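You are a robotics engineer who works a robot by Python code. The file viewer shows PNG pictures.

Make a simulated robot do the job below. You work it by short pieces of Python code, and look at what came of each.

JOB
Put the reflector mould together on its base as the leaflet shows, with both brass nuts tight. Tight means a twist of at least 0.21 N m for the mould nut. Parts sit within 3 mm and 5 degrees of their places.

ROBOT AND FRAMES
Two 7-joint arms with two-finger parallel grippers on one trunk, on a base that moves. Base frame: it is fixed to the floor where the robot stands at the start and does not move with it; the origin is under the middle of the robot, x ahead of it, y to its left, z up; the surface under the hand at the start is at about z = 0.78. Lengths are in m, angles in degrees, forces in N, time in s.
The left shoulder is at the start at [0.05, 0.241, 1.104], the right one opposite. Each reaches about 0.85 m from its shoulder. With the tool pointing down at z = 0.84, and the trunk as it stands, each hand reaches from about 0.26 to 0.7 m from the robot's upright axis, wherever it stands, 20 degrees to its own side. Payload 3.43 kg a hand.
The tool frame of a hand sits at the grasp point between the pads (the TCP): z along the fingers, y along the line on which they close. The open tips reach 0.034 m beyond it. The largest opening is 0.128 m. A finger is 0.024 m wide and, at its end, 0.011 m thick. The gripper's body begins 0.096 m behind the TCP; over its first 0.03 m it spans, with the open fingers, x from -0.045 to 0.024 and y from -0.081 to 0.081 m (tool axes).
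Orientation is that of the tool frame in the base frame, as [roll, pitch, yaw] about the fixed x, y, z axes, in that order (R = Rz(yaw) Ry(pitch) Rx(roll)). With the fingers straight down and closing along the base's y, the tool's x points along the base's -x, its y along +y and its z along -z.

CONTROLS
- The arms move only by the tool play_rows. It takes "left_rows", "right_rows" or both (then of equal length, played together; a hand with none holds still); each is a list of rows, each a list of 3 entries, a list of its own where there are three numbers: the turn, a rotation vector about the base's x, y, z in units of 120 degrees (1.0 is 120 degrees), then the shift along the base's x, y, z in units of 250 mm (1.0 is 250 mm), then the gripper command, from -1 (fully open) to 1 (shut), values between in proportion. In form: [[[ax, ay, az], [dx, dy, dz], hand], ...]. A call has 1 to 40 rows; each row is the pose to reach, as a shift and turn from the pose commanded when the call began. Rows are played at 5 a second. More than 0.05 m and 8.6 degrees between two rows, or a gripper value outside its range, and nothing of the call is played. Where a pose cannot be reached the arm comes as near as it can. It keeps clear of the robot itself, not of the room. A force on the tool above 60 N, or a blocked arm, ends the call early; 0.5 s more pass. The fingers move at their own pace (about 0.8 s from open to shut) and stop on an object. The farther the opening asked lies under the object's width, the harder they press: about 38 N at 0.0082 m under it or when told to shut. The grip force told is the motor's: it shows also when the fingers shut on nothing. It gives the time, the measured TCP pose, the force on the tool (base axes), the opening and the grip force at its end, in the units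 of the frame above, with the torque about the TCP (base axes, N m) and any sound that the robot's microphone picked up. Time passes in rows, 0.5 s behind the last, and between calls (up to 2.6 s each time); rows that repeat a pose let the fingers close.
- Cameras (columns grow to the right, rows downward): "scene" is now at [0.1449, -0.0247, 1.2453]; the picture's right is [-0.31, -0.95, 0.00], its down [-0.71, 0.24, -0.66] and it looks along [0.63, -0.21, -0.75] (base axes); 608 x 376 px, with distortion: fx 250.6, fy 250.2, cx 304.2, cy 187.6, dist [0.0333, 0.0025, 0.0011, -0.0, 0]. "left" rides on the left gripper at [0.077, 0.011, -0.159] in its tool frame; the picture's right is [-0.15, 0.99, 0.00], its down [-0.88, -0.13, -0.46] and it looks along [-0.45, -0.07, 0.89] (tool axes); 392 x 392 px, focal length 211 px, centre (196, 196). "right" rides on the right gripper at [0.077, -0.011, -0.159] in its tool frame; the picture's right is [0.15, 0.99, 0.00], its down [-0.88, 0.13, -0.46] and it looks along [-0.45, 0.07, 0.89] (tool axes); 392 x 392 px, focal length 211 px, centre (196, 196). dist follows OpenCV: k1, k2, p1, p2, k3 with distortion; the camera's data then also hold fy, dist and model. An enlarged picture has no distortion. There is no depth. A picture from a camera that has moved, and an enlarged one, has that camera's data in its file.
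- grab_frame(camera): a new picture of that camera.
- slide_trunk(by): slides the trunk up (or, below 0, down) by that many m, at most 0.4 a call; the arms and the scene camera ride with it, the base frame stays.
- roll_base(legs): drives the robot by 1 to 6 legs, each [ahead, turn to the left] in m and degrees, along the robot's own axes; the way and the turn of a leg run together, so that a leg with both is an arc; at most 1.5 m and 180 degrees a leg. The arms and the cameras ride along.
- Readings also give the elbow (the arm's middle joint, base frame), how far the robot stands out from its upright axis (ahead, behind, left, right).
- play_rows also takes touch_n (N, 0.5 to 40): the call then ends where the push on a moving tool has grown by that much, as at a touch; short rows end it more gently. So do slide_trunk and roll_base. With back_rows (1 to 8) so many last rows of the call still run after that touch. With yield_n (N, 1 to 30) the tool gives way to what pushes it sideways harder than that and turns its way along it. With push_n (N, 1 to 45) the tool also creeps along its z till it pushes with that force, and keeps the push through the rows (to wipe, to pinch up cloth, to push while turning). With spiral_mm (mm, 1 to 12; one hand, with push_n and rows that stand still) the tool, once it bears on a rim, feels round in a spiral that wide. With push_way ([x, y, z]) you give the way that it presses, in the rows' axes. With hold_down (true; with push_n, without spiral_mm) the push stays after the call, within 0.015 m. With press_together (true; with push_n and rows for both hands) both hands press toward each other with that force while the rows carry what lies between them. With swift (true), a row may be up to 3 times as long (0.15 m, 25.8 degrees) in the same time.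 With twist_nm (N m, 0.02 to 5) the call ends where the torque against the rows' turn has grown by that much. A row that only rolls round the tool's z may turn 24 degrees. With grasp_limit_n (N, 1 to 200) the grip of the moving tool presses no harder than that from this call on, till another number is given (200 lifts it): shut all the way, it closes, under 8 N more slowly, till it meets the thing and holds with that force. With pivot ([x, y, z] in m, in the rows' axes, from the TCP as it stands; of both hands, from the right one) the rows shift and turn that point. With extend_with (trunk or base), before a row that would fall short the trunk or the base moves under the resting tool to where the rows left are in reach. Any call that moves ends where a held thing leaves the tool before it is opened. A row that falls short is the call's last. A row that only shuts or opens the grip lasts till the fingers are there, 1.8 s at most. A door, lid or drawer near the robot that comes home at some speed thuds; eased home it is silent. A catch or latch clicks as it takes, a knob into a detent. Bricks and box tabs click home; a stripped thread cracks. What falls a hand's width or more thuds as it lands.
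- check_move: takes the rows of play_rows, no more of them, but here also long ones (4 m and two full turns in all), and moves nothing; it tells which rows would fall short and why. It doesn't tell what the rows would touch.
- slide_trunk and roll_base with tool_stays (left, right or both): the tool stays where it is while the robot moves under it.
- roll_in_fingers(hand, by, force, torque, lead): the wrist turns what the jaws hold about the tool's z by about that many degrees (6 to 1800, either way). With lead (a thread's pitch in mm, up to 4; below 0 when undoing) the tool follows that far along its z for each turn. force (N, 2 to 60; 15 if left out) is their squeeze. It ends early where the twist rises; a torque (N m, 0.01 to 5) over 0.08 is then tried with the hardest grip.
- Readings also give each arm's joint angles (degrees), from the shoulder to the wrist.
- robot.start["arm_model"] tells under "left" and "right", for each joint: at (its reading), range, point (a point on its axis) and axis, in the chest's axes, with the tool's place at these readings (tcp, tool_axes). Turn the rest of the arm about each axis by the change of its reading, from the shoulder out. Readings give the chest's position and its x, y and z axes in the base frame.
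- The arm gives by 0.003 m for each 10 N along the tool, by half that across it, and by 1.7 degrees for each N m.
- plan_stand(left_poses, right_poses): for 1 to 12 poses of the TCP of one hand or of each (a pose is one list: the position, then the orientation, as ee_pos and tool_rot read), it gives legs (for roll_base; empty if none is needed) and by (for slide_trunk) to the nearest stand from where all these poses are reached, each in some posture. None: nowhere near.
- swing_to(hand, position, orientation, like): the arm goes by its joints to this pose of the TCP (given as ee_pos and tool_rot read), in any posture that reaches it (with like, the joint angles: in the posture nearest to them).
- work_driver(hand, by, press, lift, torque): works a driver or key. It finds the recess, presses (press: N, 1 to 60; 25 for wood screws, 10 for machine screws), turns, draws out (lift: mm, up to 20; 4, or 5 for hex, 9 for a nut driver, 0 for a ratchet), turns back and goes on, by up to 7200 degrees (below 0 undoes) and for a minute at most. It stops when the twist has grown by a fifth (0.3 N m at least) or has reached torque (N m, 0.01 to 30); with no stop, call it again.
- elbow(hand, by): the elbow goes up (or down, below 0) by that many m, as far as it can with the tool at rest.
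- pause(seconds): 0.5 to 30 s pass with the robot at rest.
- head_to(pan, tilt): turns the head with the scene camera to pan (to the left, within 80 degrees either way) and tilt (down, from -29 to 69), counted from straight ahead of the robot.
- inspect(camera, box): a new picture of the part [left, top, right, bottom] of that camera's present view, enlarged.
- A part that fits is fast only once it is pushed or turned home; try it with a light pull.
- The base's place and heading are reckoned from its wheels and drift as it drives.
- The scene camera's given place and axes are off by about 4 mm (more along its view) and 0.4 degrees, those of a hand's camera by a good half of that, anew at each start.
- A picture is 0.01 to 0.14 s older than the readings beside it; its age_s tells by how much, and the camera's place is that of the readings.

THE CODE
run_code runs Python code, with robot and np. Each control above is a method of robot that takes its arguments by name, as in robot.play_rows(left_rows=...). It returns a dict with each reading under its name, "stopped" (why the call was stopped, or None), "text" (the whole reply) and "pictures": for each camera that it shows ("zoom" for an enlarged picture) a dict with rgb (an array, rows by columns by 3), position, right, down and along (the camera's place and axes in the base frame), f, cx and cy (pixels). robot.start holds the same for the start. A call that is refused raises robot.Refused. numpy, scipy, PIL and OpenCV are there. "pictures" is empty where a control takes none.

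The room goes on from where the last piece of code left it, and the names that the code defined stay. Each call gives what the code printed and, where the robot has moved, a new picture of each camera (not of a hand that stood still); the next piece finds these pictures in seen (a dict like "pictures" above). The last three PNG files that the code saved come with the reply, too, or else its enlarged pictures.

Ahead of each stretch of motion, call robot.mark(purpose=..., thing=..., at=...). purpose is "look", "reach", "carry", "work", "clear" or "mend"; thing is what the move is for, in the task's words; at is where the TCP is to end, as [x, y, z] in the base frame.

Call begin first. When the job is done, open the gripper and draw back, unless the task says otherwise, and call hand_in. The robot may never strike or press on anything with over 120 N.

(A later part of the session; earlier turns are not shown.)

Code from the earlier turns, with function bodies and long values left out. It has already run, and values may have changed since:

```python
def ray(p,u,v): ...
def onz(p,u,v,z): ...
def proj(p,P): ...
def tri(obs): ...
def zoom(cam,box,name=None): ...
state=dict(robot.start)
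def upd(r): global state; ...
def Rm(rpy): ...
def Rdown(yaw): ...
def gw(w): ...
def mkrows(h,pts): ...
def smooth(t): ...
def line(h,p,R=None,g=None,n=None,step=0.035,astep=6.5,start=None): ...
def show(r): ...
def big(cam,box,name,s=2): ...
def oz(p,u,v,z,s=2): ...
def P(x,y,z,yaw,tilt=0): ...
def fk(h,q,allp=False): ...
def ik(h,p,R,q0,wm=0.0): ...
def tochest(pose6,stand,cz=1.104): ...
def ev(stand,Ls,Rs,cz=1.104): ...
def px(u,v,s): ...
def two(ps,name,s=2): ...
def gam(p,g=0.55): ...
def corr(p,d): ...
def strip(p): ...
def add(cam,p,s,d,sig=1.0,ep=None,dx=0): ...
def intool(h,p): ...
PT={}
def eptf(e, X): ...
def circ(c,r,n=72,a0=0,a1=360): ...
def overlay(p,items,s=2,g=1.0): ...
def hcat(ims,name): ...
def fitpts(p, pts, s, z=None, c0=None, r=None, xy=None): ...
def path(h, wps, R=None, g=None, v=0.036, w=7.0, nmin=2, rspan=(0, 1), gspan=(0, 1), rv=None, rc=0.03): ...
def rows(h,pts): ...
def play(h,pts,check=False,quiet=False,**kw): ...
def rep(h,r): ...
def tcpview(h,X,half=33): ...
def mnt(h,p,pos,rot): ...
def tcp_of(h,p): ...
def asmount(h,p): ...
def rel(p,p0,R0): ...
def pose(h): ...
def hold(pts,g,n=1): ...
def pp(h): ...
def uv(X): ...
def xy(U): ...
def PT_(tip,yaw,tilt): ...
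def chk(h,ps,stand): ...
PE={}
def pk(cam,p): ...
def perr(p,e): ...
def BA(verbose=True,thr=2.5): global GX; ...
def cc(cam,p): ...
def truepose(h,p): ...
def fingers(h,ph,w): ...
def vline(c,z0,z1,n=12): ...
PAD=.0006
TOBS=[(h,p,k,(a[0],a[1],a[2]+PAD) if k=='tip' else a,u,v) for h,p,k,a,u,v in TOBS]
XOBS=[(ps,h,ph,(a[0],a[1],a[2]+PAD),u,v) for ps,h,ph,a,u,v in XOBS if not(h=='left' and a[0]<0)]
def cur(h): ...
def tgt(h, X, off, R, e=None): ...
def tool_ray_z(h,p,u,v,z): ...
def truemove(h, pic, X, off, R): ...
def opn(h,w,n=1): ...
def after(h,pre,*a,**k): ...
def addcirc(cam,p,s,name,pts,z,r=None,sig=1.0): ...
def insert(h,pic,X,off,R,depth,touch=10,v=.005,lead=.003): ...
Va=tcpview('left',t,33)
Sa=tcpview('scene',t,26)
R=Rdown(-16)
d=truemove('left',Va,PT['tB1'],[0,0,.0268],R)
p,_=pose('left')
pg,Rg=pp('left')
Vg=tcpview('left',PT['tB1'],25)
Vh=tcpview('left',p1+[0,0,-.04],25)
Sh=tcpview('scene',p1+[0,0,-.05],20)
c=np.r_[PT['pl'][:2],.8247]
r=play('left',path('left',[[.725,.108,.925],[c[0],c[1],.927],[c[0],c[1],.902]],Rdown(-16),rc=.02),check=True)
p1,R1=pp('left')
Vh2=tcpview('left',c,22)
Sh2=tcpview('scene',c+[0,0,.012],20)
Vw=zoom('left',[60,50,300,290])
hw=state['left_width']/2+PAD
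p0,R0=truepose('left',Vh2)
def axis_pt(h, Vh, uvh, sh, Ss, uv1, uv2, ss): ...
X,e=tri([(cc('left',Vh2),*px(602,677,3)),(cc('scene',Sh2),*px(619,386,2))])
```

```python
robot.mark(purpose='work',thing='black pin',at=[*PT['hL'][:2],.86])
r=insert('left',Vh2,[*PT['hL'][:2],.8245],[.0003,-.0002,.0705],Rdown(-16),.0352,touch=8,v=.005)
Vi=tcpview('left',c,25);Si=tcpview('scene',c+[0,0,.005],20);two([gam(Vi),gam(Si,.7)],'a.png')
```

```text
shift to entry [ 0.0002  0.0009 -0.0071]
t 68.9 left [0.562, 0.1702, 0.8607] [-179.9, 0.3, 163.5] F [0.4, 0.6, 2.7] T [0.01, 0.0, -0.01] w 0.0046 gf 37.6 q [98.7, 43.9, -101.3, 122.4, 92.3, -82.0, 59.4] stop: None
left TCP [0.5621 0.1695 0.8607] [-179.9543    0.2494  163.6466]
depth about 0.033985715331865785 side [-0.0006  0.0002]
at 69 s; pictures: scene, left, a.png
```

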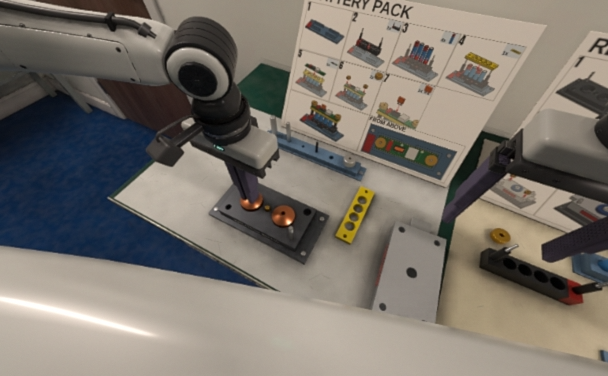

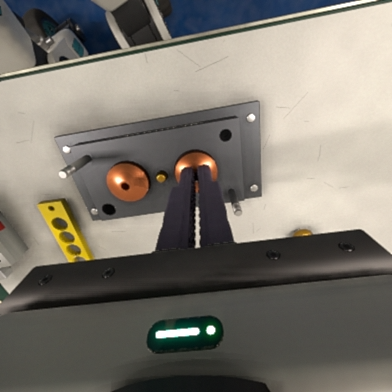

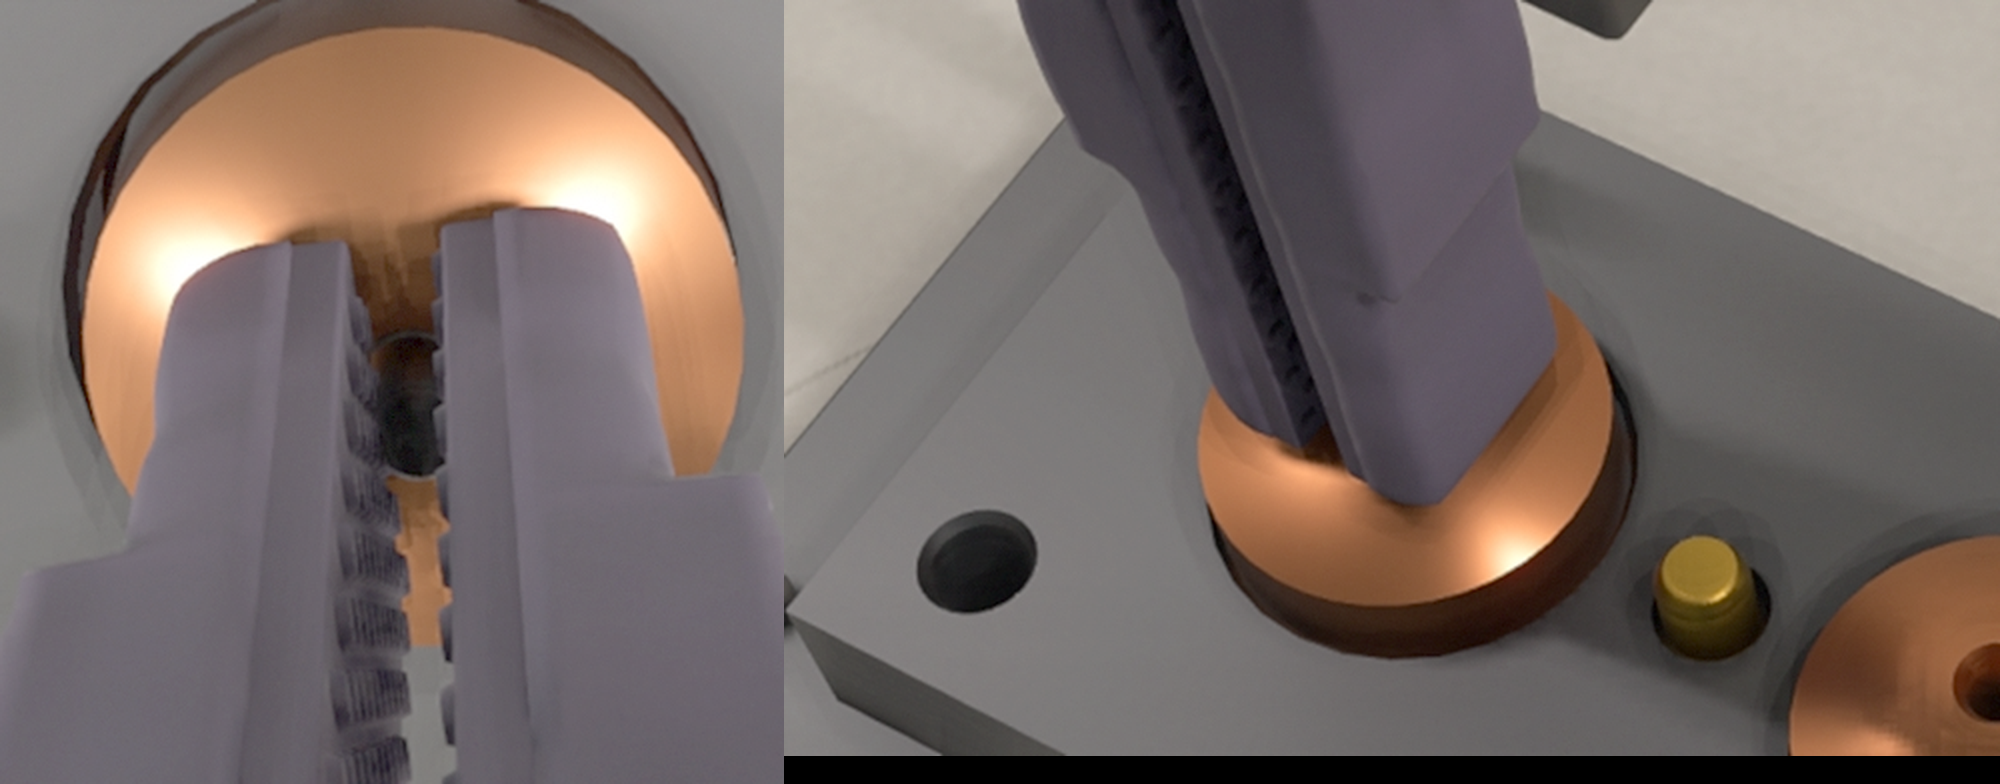

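```python
t=PT['tB2'];robot.mark(purpose='reach',thing='second black pin',at=[t[0],t[1],t[2]+.026])
p,R=pose('left')
pts=after('left',opn('left',.016),[p+[0,0,.05],[t[0],t[1],.912],[t[0],t[1],t[2]+.034+.010]],Rdown(-16),rc=.02)
r=play('left',pts,check=True);pp('left')
Va=tcpview('left',t,33);Sa=tcpview('scene',t,26);Vw=zoom('left',[100,40,360,300]);Sx=tcpview('scene',PT['cen']+[0,0,.01],30)
hcat([overlay(cc('left',Va),[circ(t,.002,24)],2,.6),overlay(cc('left',Vw),[],2,.7)],'a.png');overlay(cc('scene',Sa),[circ(t,.002,24)],2,.7).save('b.png')
overlay(cc('scene',Sx),[circ(np.r_[PT['hL'][:2],.8335],.002,12)],2,.7).save('c.png')
```

```text
t 71.9 left [0.7302, 0.0699, 0.8704] [-179.9, -0.4, 164.0] F [0.6, -0.2, -0.7] T [0.03, 0.01, -0.04] w 0.0163 gf 0.0 q [96.3, 12.4, -99.8, 70.3, 99.0, -84.5, 39.0] stop: None
left TCP [0.7313 0.0704 0.87  ] [-179.9392   -0.3246  164.173 ]
at 72 s; pictures: scene, left, a.png, b.png, c.png
```

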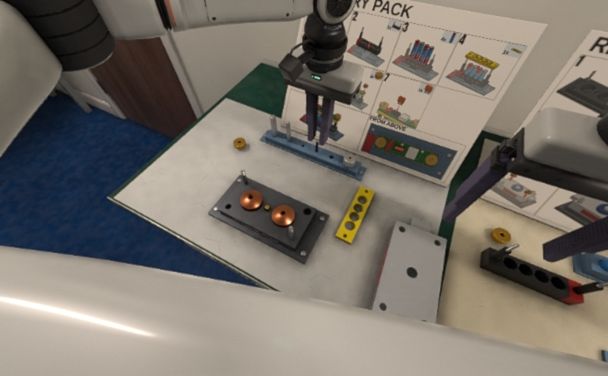

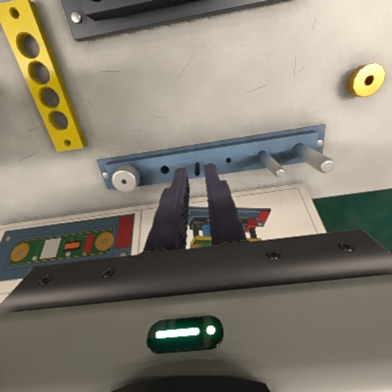

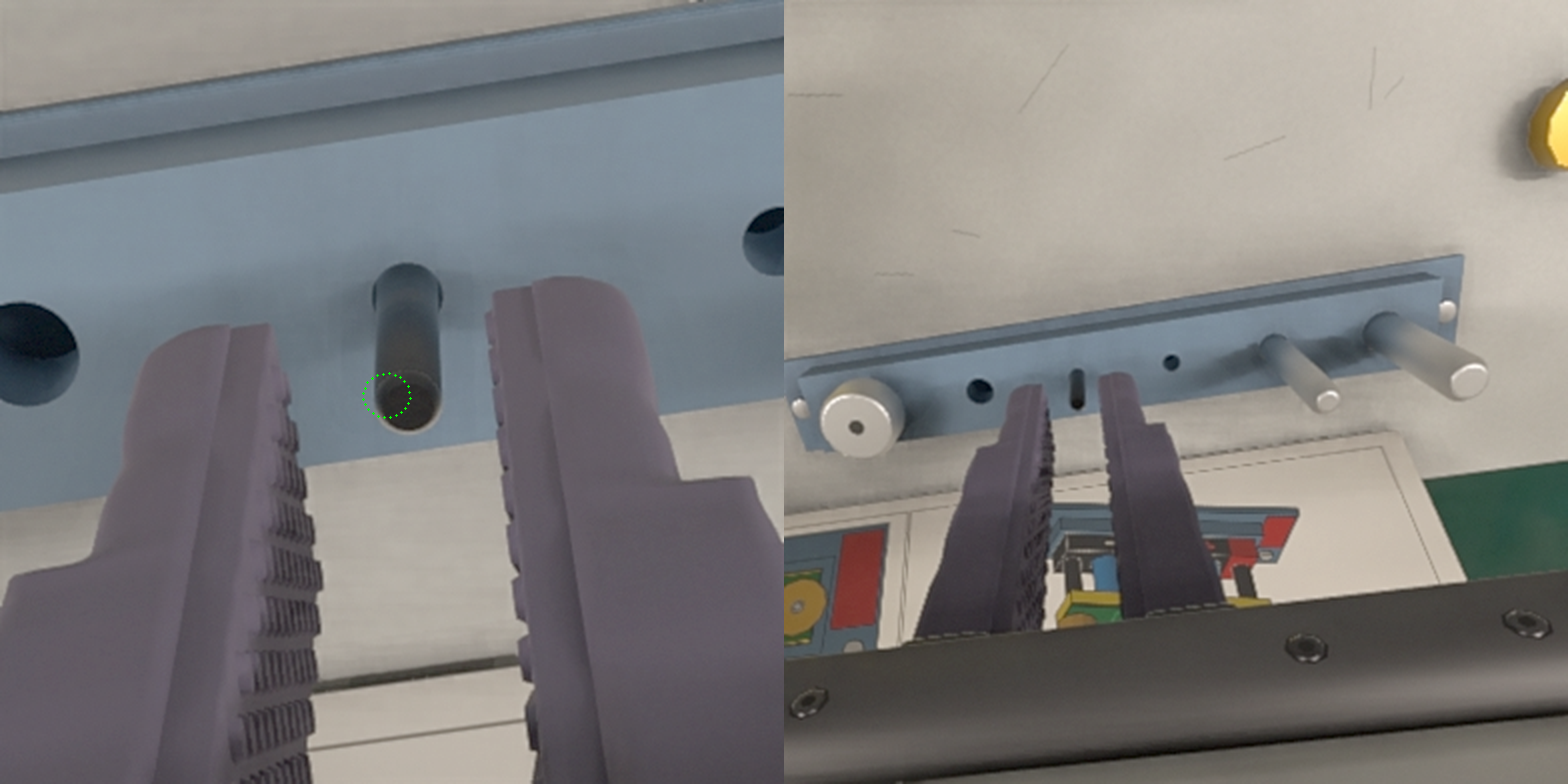

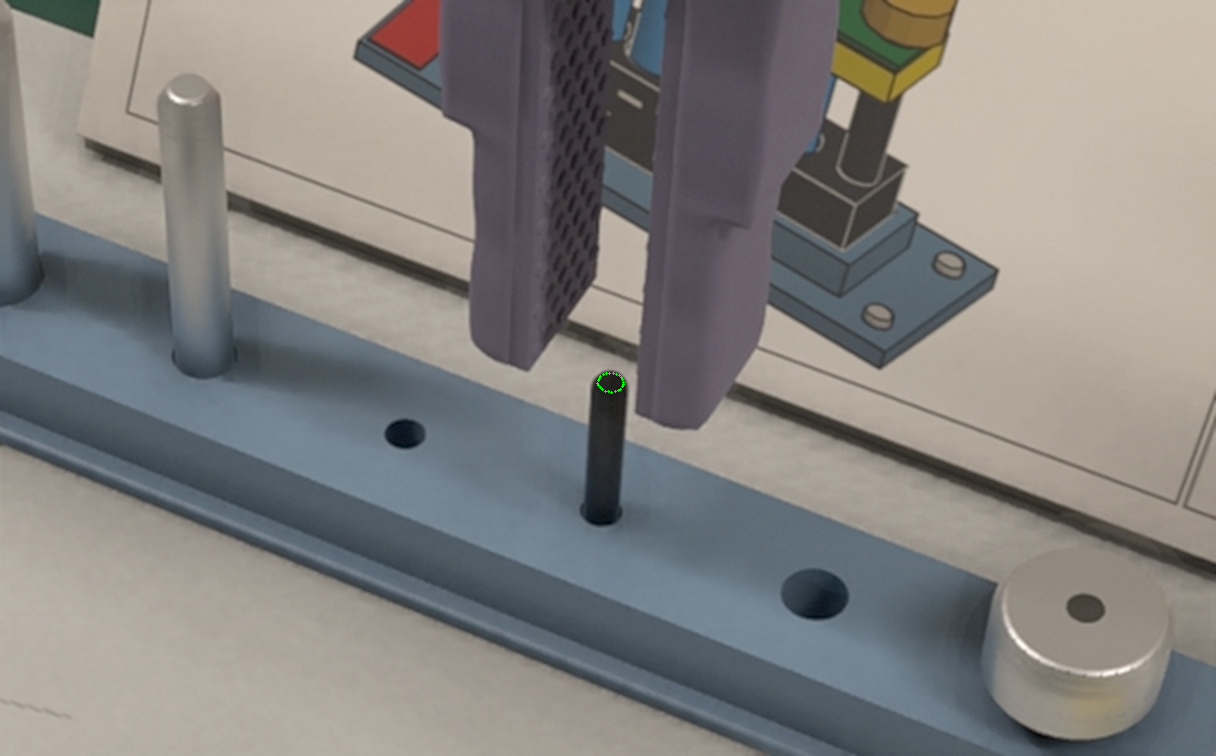

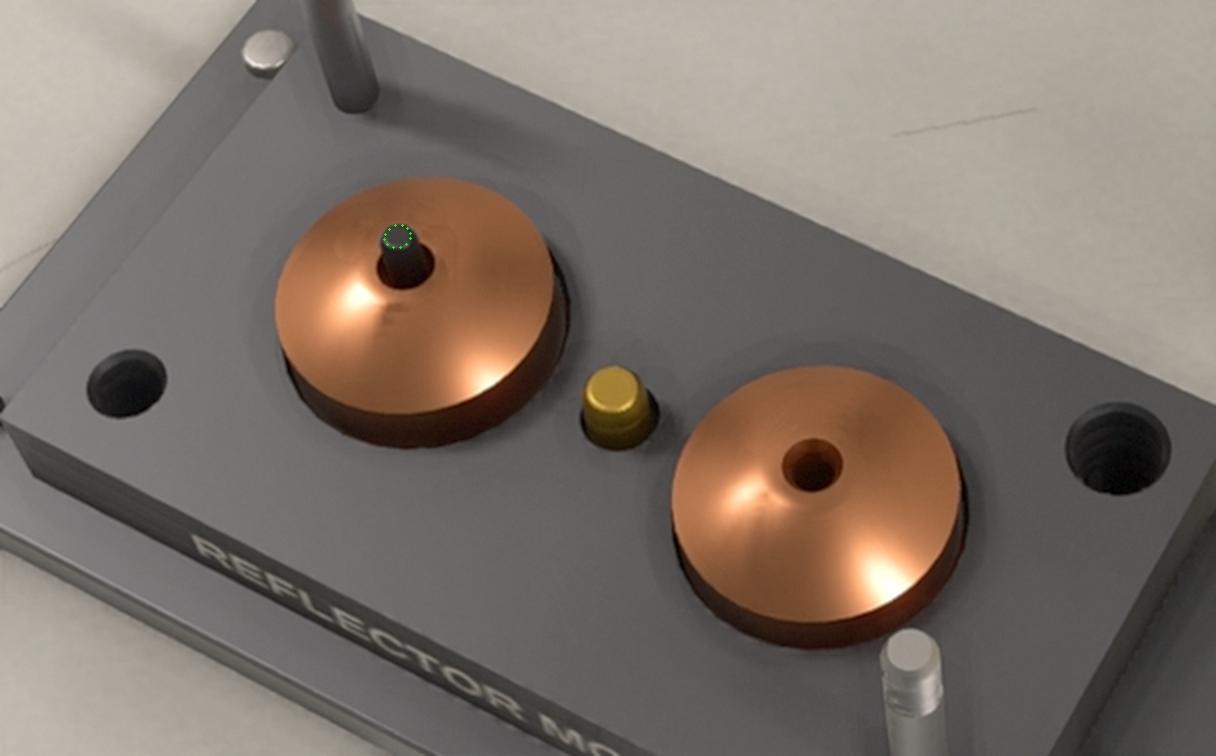

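```python
add('left',Va,2,dict(tB2=(408,405)))
add('left',Vw,2,dict(tBush=(856,428),tThin=(1326,400),tThick=(1468,380),hBr=(979,391),hB1=(1171,362)),.5,dx=784)
add('scene',Sa,2,dict(tThin=(189,89),tB2=(610,382),hBr=(815,594),hB1=(405,433),tBush=(1085,607)))
hw=state['left_width']/2+PAD
XOBS.append((strip(Sa),'left',strip(Va),(1,1,hw),*px(528,371,2)));XOBS.append((strip(Sa),'left',strip(Va),(1,-1,hw),*px(637,412,2)))
BA(False);print(PT['tB2'],PE[pk('left',Va)][:3]*1000)
R=Rdown(-16);d=truemove('left',Va,PT['tB2'],[0,0,.0268],R);p,_=pose('left');print(d)
r=play('left',hold(path('left',[p+d*[1,1,.5],p+d],R,v=.010,rc=.004),1.0,1));pg,Rg=pp('left')
assert 0.002<r['left_width']<0.008
c=PT['hR'].copy()
robot.mark(purpose='carry',thing='second black pin',at=[c[0],c[1],.86])
r=play('left',path('left',[pg+[0,0,.062],[c[0],c[1],.922],[c[0],c[1],.902]],R,rc=.02,v=.03),check=True);p1,R1=pp('left')
Vh2=tcpview('left',c,22);Sh2=tcpview('scene',c+[0,0,.012],20);Vw=zoom('left',[100,50,340,290])
overlay(cc('left',Vh2),[circ(c,.0045,36)],3,.6).save('a.png');overlay(cc('scene',Sh2),[circ(c,.0045,36)],2,.7).save('b.png');two([gam(Vw,.7)],'c.png',3)
```

```text
[0.7304 0.0697 0.8269] [-0.9003 -0.9223  0.0686]
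[ 0.0001  0.0003 -0.0163]
t 73.6 left [0.7289, 0.0694, 0.8542] [179.8, 0.2, 164.1] F [0.5, 0.3, 0.3] T [-0.03, 0.01, -0.03] w 0.0046 gf 38.7 q [94.8, 12.7, -100.3, 71.2, 97.3, -82.8, 39.8] stop: None
left TCP [0.7301 0.0687 0.8548] [179.9576   0.1583 164.1371]
t 76.2 left [0.5435, 0.0999, 0.9012] [-179.8, 0.1, 163.5] F [-0.9, -0.3, 0.2] T [0.01, -0.02, -0.01] w 0.0046 gf 38.1 q [103.4, 31.1, -97.4, 120.6, 99.6, -83.8, 69.9] stop: None
left TCP [0.5444 0.1003 0.9011] [-179.8856    0.2157  163.6253]
at 76 s; pictures: scene, left, a.png, b.png, c.png
```

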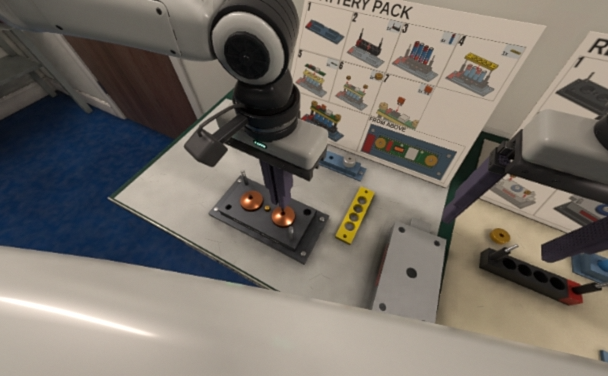

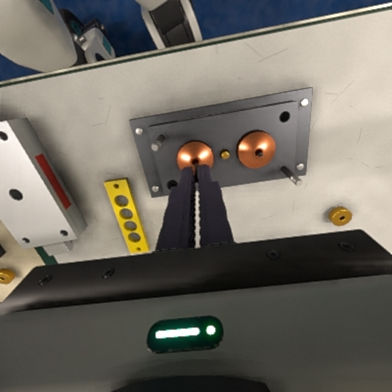

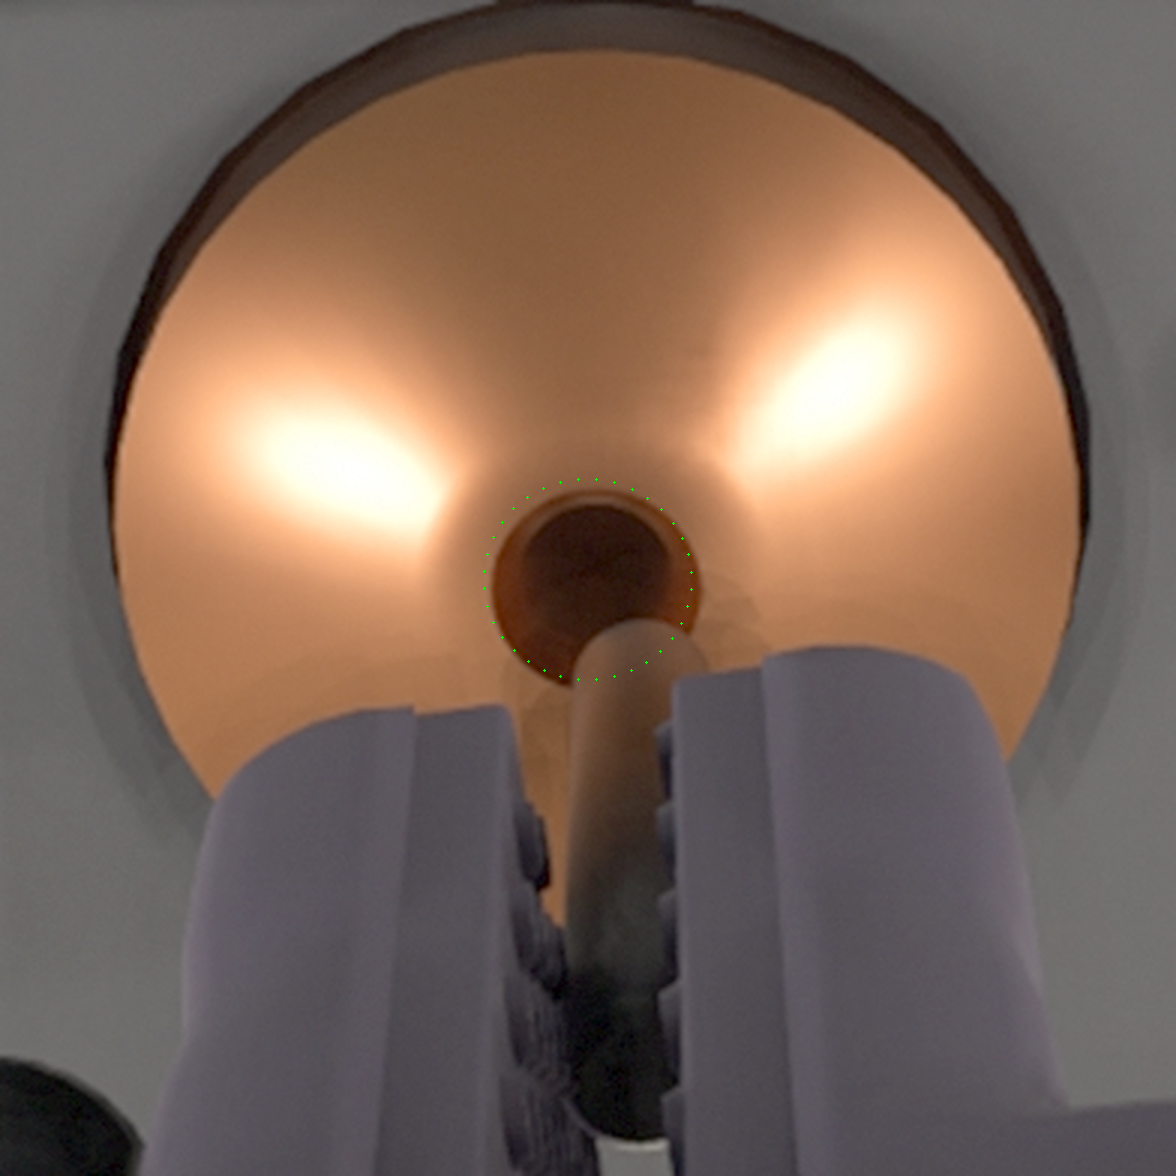

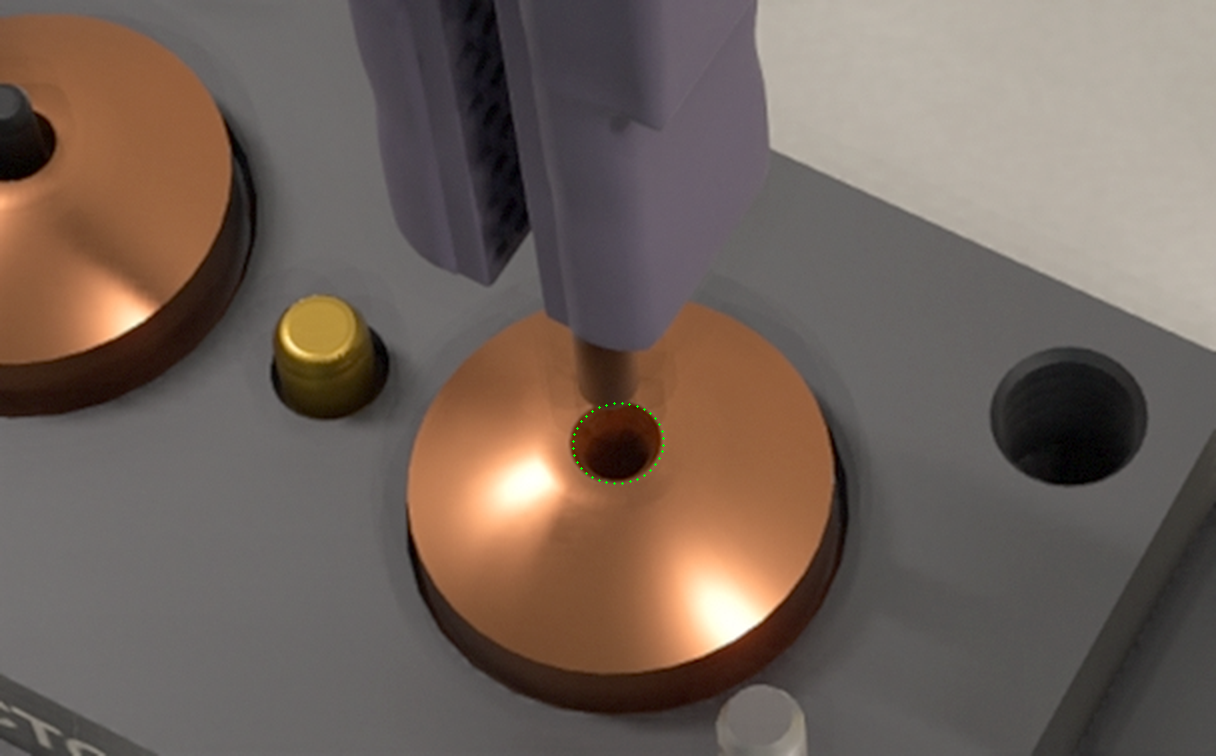

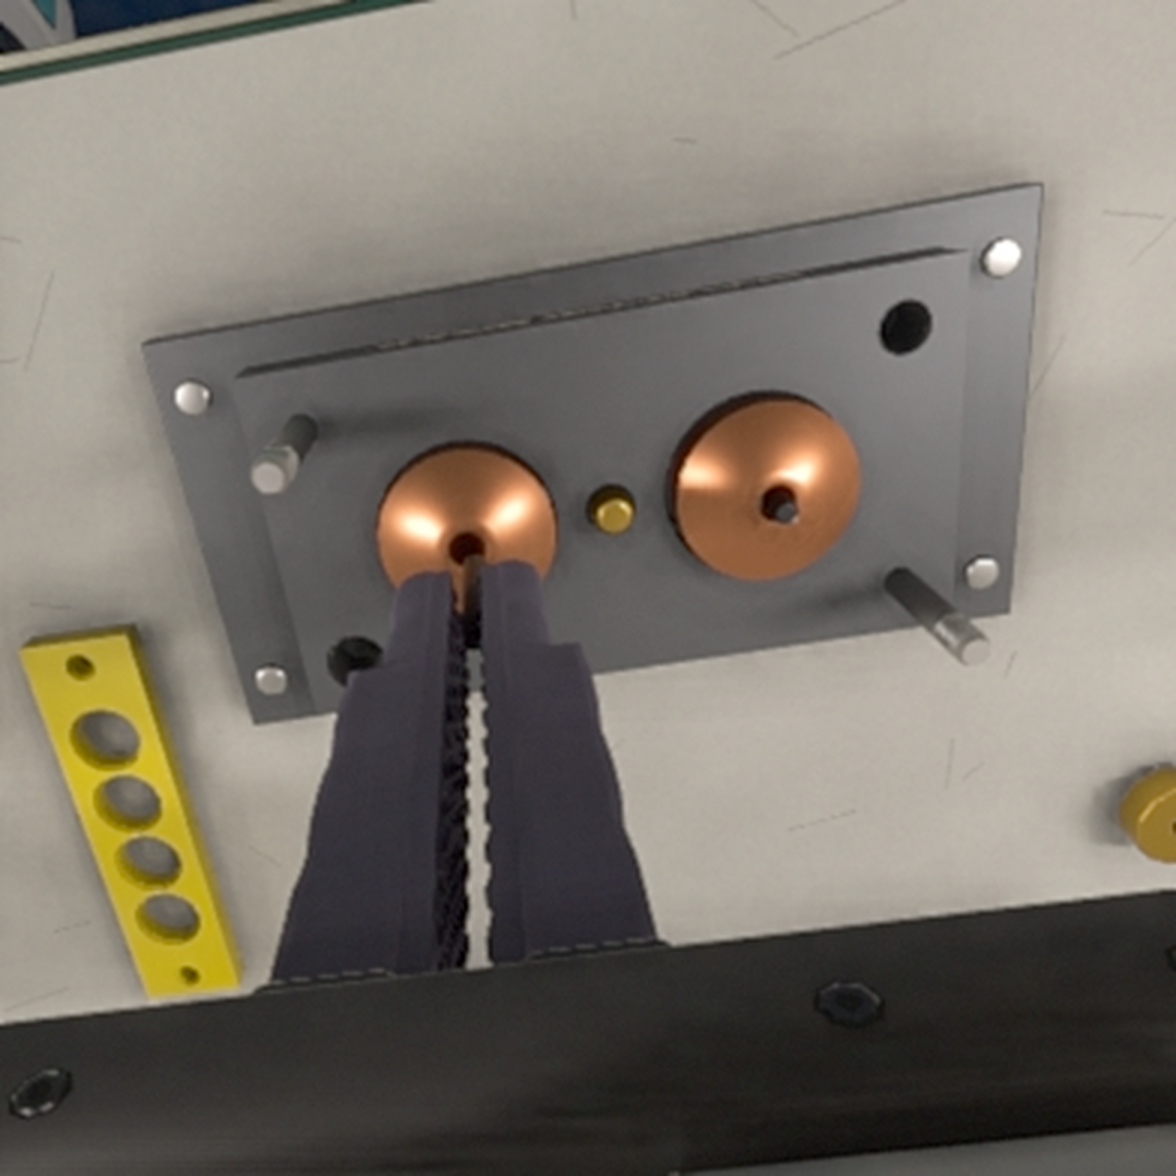

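```python
add('left',Vw,3,dict(thin=(905,326),sBL=(975,650),sFR=(268,475),scFL=(1001,257),scBL=(982,571),scBR=(270,680),scFR=(192,397),yN=(80,667),yF=(190,975)),.5)
add('left',Vh2,3,dict(hR=(597,589)));add('scene',Sh2,2,dict(hR=(616,442),thick=(1069,416),sFR=(761,714)))
hw=state['left_width']/2+PAD
XOBS.append((strip(Sh2),'left',strip(Vh2),(1,1,hw),*px(490,284,2)));XOBS.append((strip(Sh2),'left',strip(Vh2),(1,-1,hw),*px(547,314,2)))
BA(False)
p0,R0=truepose('left',Vh2);print(PE[pk('left',Vh2)][:3]*1000,'hole',PT['hR'],'in tool',R0.inv().apply(PT['hR']-p0))
X=axis_pt('left',Vh2,(641,688),3,Sh2,(605,345),(608,380),2);a1=R0.inv().apply(X-p0);print('tip by axis',a1)
X,e=tri([(cc('left',Vh2),*px(641,688,3)),(cc('scene',Sh2),*px(608,378,2))]);a2=R0.inv().apply(X-p0);print('tip by tri',a2,e)
print('top',tool_ray_z('left',Vh2,*px(632,1090,3),.0272))
off=(a1+a2)/2+[0,0,.0015]
assert abs(off[2]-.0705)<.003 and np.linalg.norm(a1-a2)<.002
robot.mark(purpose='work',thing='second black pin',at=[*PT['hR'][:2],.86])
r=insert('left',Vh2,[*PT['hR'][:2],.825],off,Rdown(-16),.035,touch=8,v=.005)
Vi=tcpview('left',c,25);Si=tcpview('scene',c+[0,0,.005],20);two([gam(Vi),gam(Si,.7)],'a.png')
```

```text
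[-0.2042 -0.0698  0.2381] hole [0.542  0.0992 0.8249] in tool [ 0.0021 -0.0014  0.0765]
tip by axis [-0.      0.0002  0.0682]
tip by tri [-0.      0.0002  0.0683] [0. 0.]
top [-0.0011 -0.0004  0.0272]
shift to entry [-0.0022 -0.0012 -0.0066]
t 78.8 left [0.5393, 0.0987, 0.8613] [-179.9, 0.0, 164.3] F [3.1, 0.4, 3.3] T [0.07, -0.09, -0.02] w 0.0046 gf 38.3 q [98.9, 30.4, -100.9, 121.5, 93.3, -80.6, 72.4] stop: None
left TCP [0.5399 0.0984 0.8588] [179.9586  -0.0374 164.3707]
depth about 0.035650094828254986 side [-0.0022 -0.0007]
at 79 s; pictures: scene, left, a.png
```

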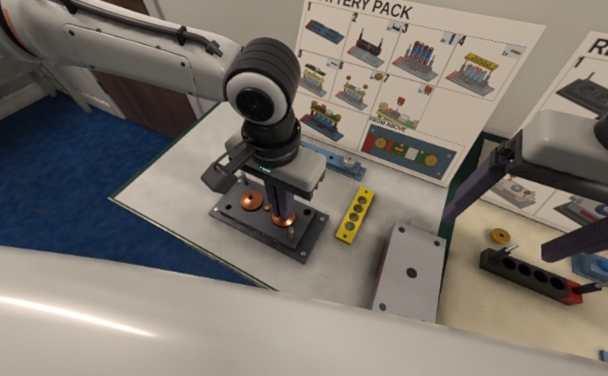

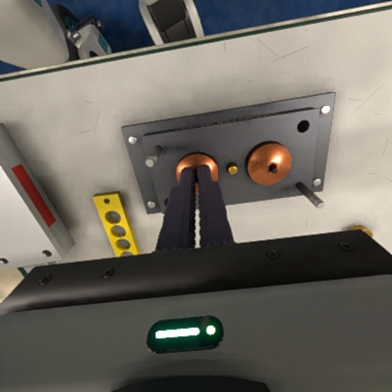

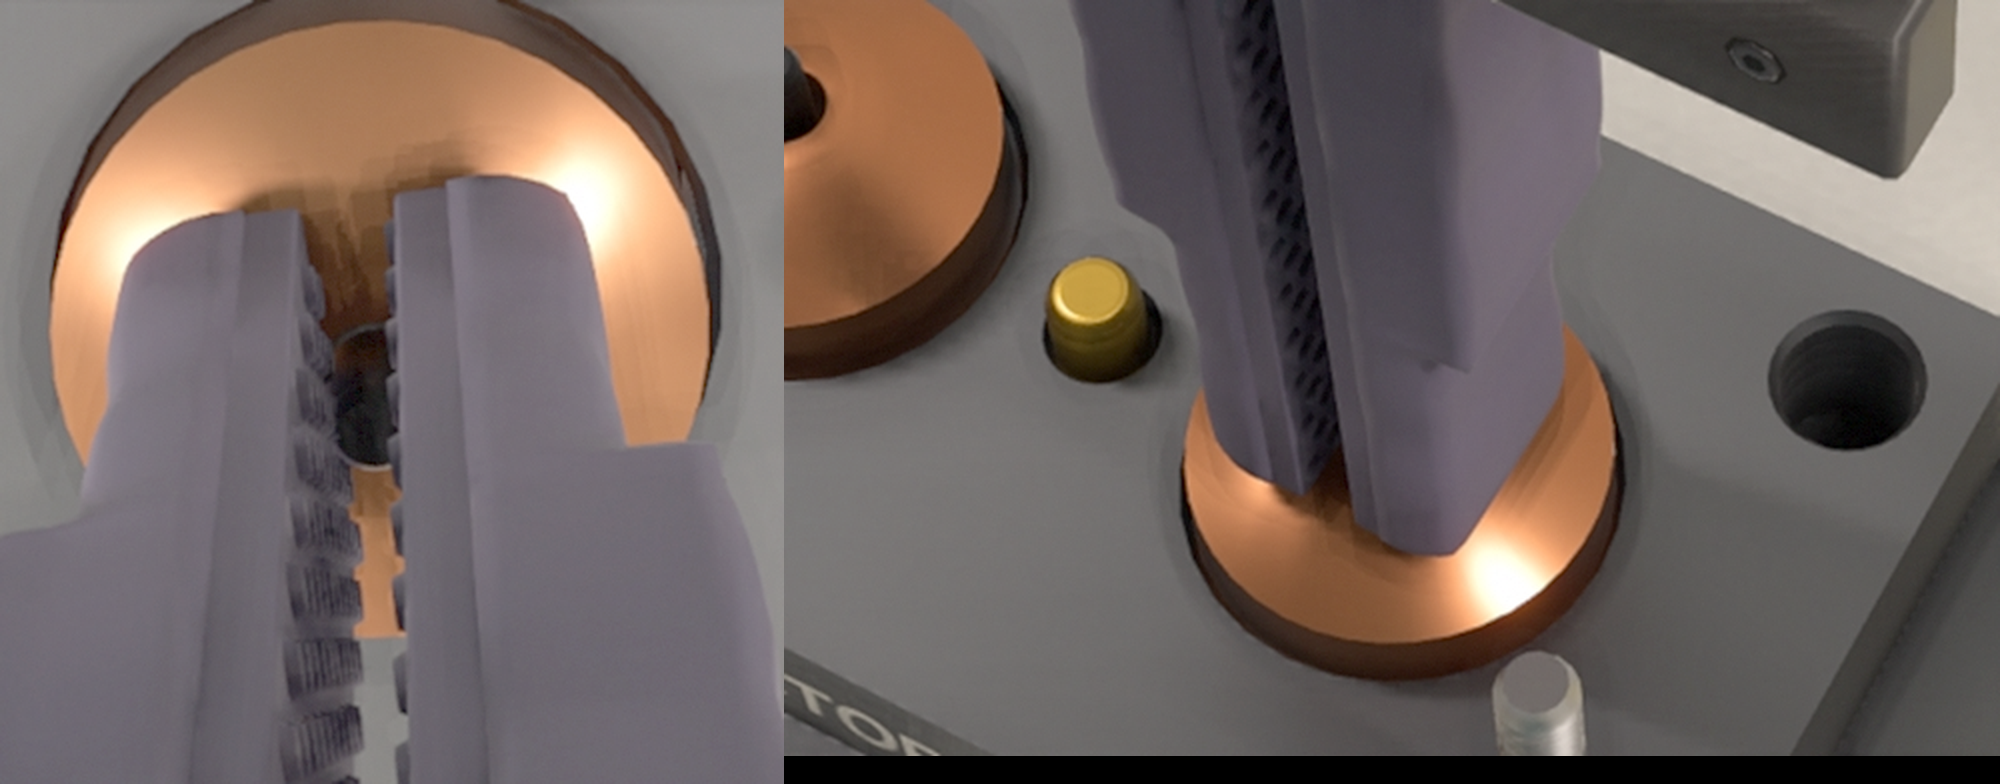

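```python
t=PT['tThin'];robot.mark(purpose='reach',thing='thin guide pin',at=[t[0],t[1],t[2]+.012])
p,R=pose('left')
pts=after('left',opn('left',.016),[p+[0,0,.055],[t[0],t[1],.925],[t[0],t[1],t[2]+.034+.010]],Rdown(-16),gw(.023),rc=.02,gspan=(.2,.7))
r=play('left',pts,check=True);pp('left')
Va=tcpview('left',t,33);Sa=tcpview('scene',t-[0,0,.012],30);Vw=zoom('left',[50,30,310,290]);Sx=tcpview('scene',PT['cen']+[0,0,.01],30)
hcat([overlay(cc('left',Va),[circ(t,.003,24)],2,.7),overlay(cc('left',Vw),[],2,.7)],'a.png');overlay(cc('scene',Sa),[circ(t,.003,24)],2,.7).save('b.png')
overlay(cc('scene',Sx),[circ(np.r_[PT[n][:2],.8335],.002,12) for n in('hL','hR')],2,.7).save('c.png')
```

```text
t 82.2 left [0.7498, 0.142, 0.897] [-179.8, -0.2, 163.6] F [-0.7, 0.0, 0.1] T [0.04, 0.01, 0.03] w 0.0233 gf 0.1 q [98.4, 21.2, -98.1, 70.8, 99.3, -87.9, 30.6] stop: None
left TCP [0.7483 0.142  0.8985] [-179.8448   -0.2136  163.8474]
at 82 s; pictures: scene, left, a.png, b.png, c.png
```

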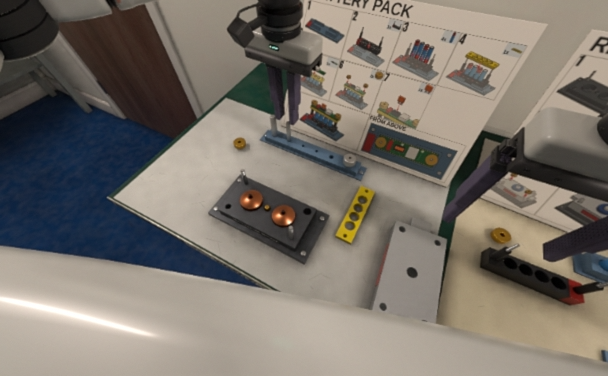

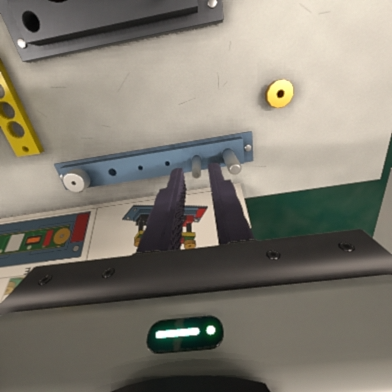

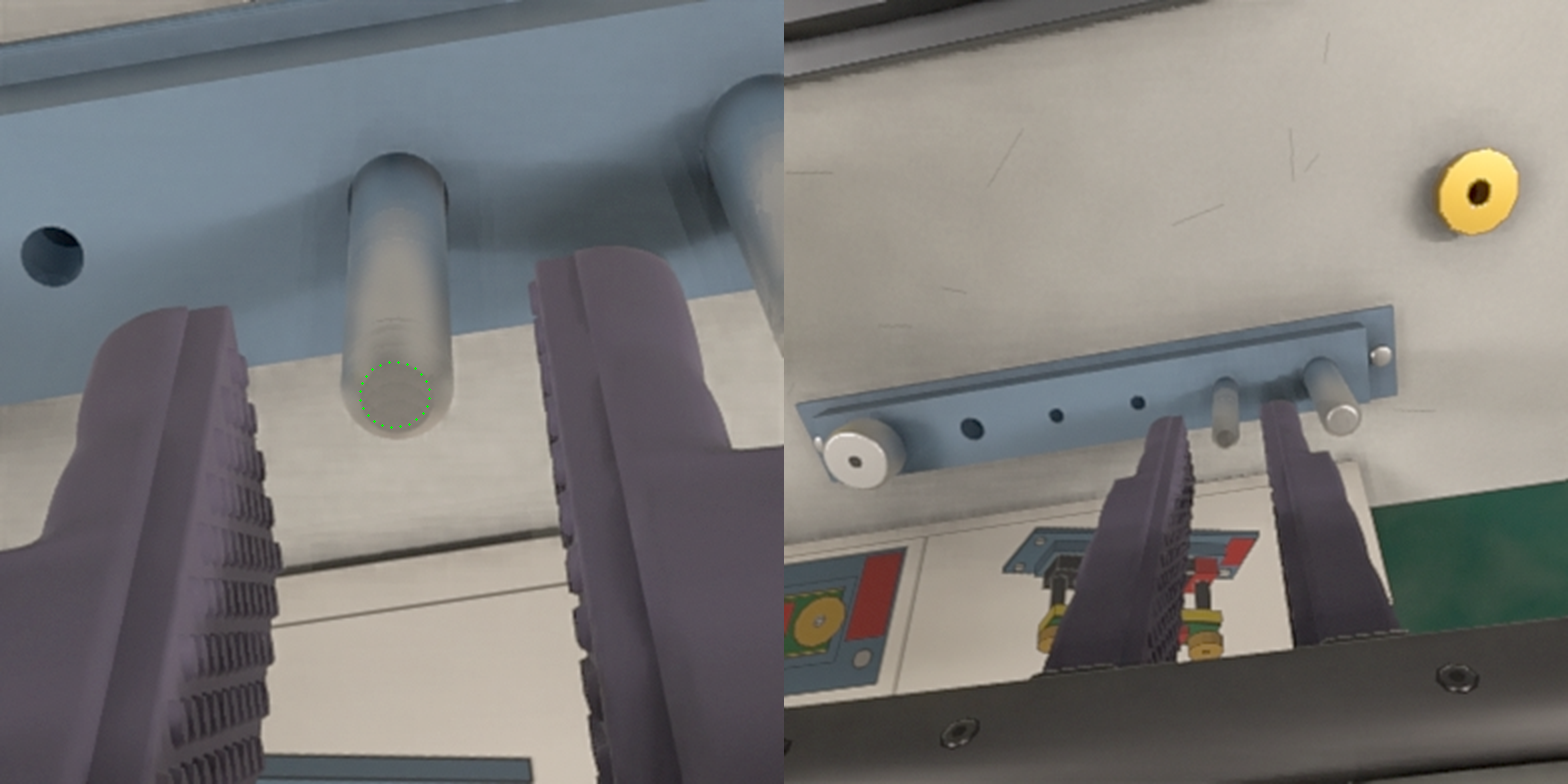

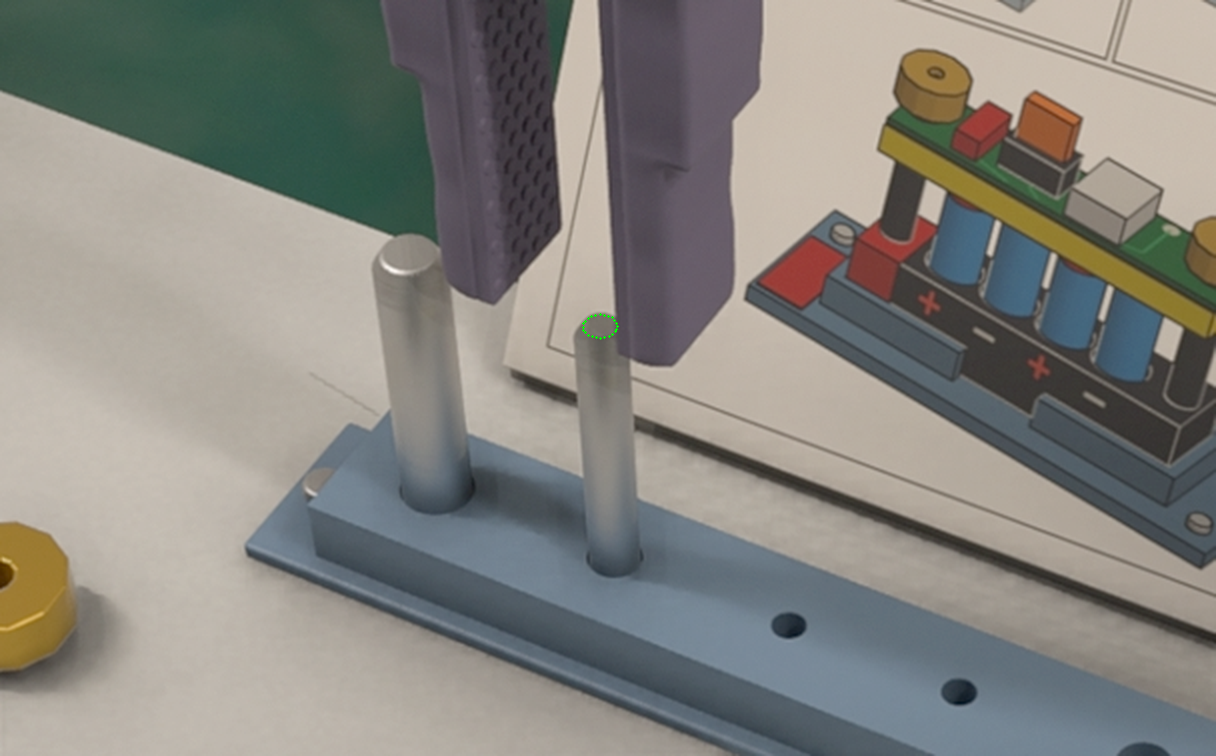

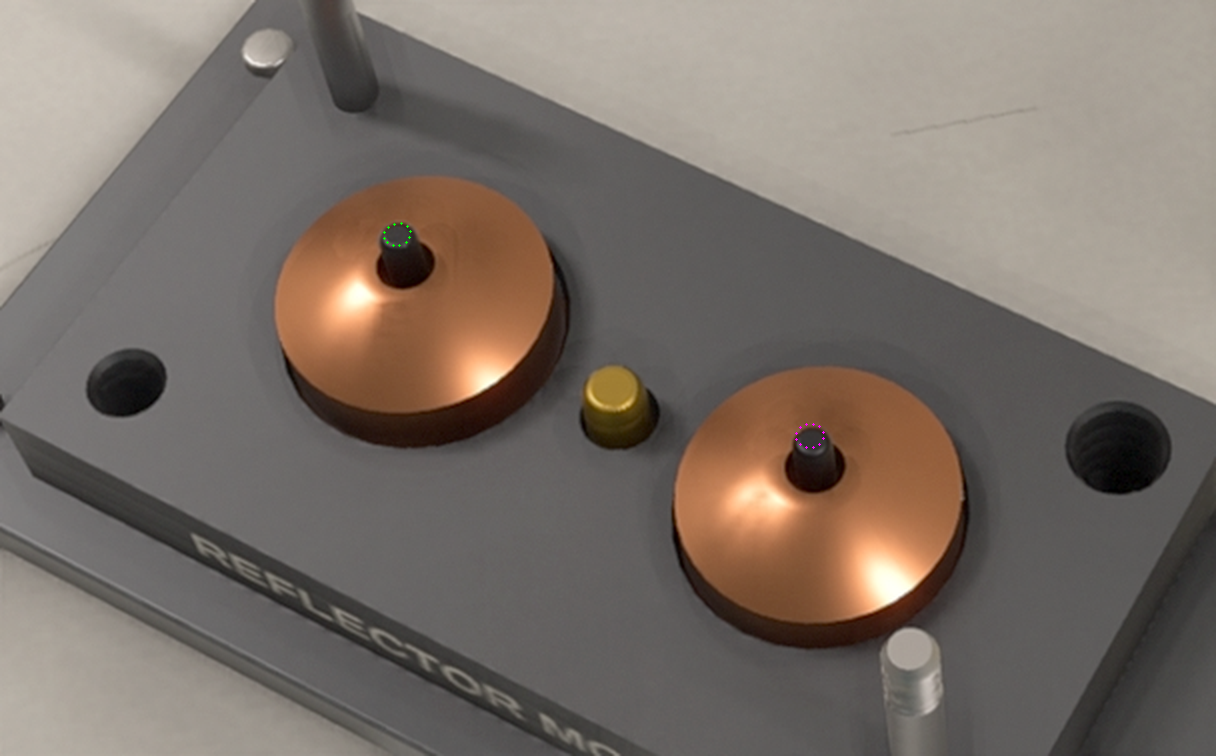

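```python
add('left',Va,2,dict(tThin=(397,399),hB1=(52,256)))
add('left',Vw,2,dict(tBush=(854,461),tThick=(1343,417),hBr=(972,429),hB2=(1056,415),nL=(1479,192)),.5,dx=784)
add('scene',Sa,2,dict(tThin=(599,326),tThick=(407,255),hB1=(788,625),hB2=(959,691)))
BA(False);print(PT['tThin'],PT['nL'],PE[pk('left',Va)][:3]*1000)
R=Rdown(-16);d=truemove('left',Va,PT['tThin'],[0,0,.012],R);p,_=pose('left');print(d)
r=play('left',hold(path('left',[p+d*[1,1,.3],p+d],R,v=.012,rc=.004),1.0,1));pg,Rg=pp('left')
assert 0.005<r['left_width']<0.012
c=np.r_[PT['thin'][:2],.809]
robot.mark(purpose='carry',thing='thin guide pin',at=[c[0],c[1],.873])
r=play('left',path('left',[pg+[0,0,.095],[c[0],c[1],.965],[c[0],c[1],.809+.007+.085]],R,rc=.025,v=.03),check=True);p1,R1=pp('left')
Vh2=tcpview('left',c+[0,0,.025],27);Sh2=tcpview('scene',c+[0,0,.022],22);Vw=zoom('left',[30,50,270,290])
overlay(cc('left',Vh2),[circ(c,.006,36)],3,.6).save('a.png');overlay(cc('scene',Sh2),[circ(c,.006,36)],2,.7).save('b.png');two([gam(Vw,.7)],'c.png',3)
```

```text
[0.7497 0.1408 0.8551] [0.721  0.2573 0.7949] [ 0.1241 -0.0655 -0.3317]
[ 0.0013 -0.0012 -0.0311]
t 84.1 left [0.7506, 0.1416, 0.8681] [-180.0, 0.2, 164.0] F [-0.2, 0.4, 0.1] T [0.01, 0.01, 0.02] w 0.0086 gf 38.3 q [95.4, 21.0, -98.8, 70.9, 96.9, -85.0, 31.4] stop: None
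left TCP [0.7511 0.1418 0.8689] [179.9472   0.2227 164.0887]
t 87.7 left [0.5391, 0.208, 0.9005] [179.7, -0.1, 164.0] F [0.1, -0.8, -0.3] T [0.02, 0.02, 0.03] w 0.0085 gf 37.7 q [103.2, 52.8, -97.7, 128.0, 98.0, -87.6, 56.6] stop: None
left TCP [0.5397 0.2081 0.9004] [179.6163  -0.0762 164.152 ]
at 88 s; pictures: scene, left, a.png, b.png, c.png
```

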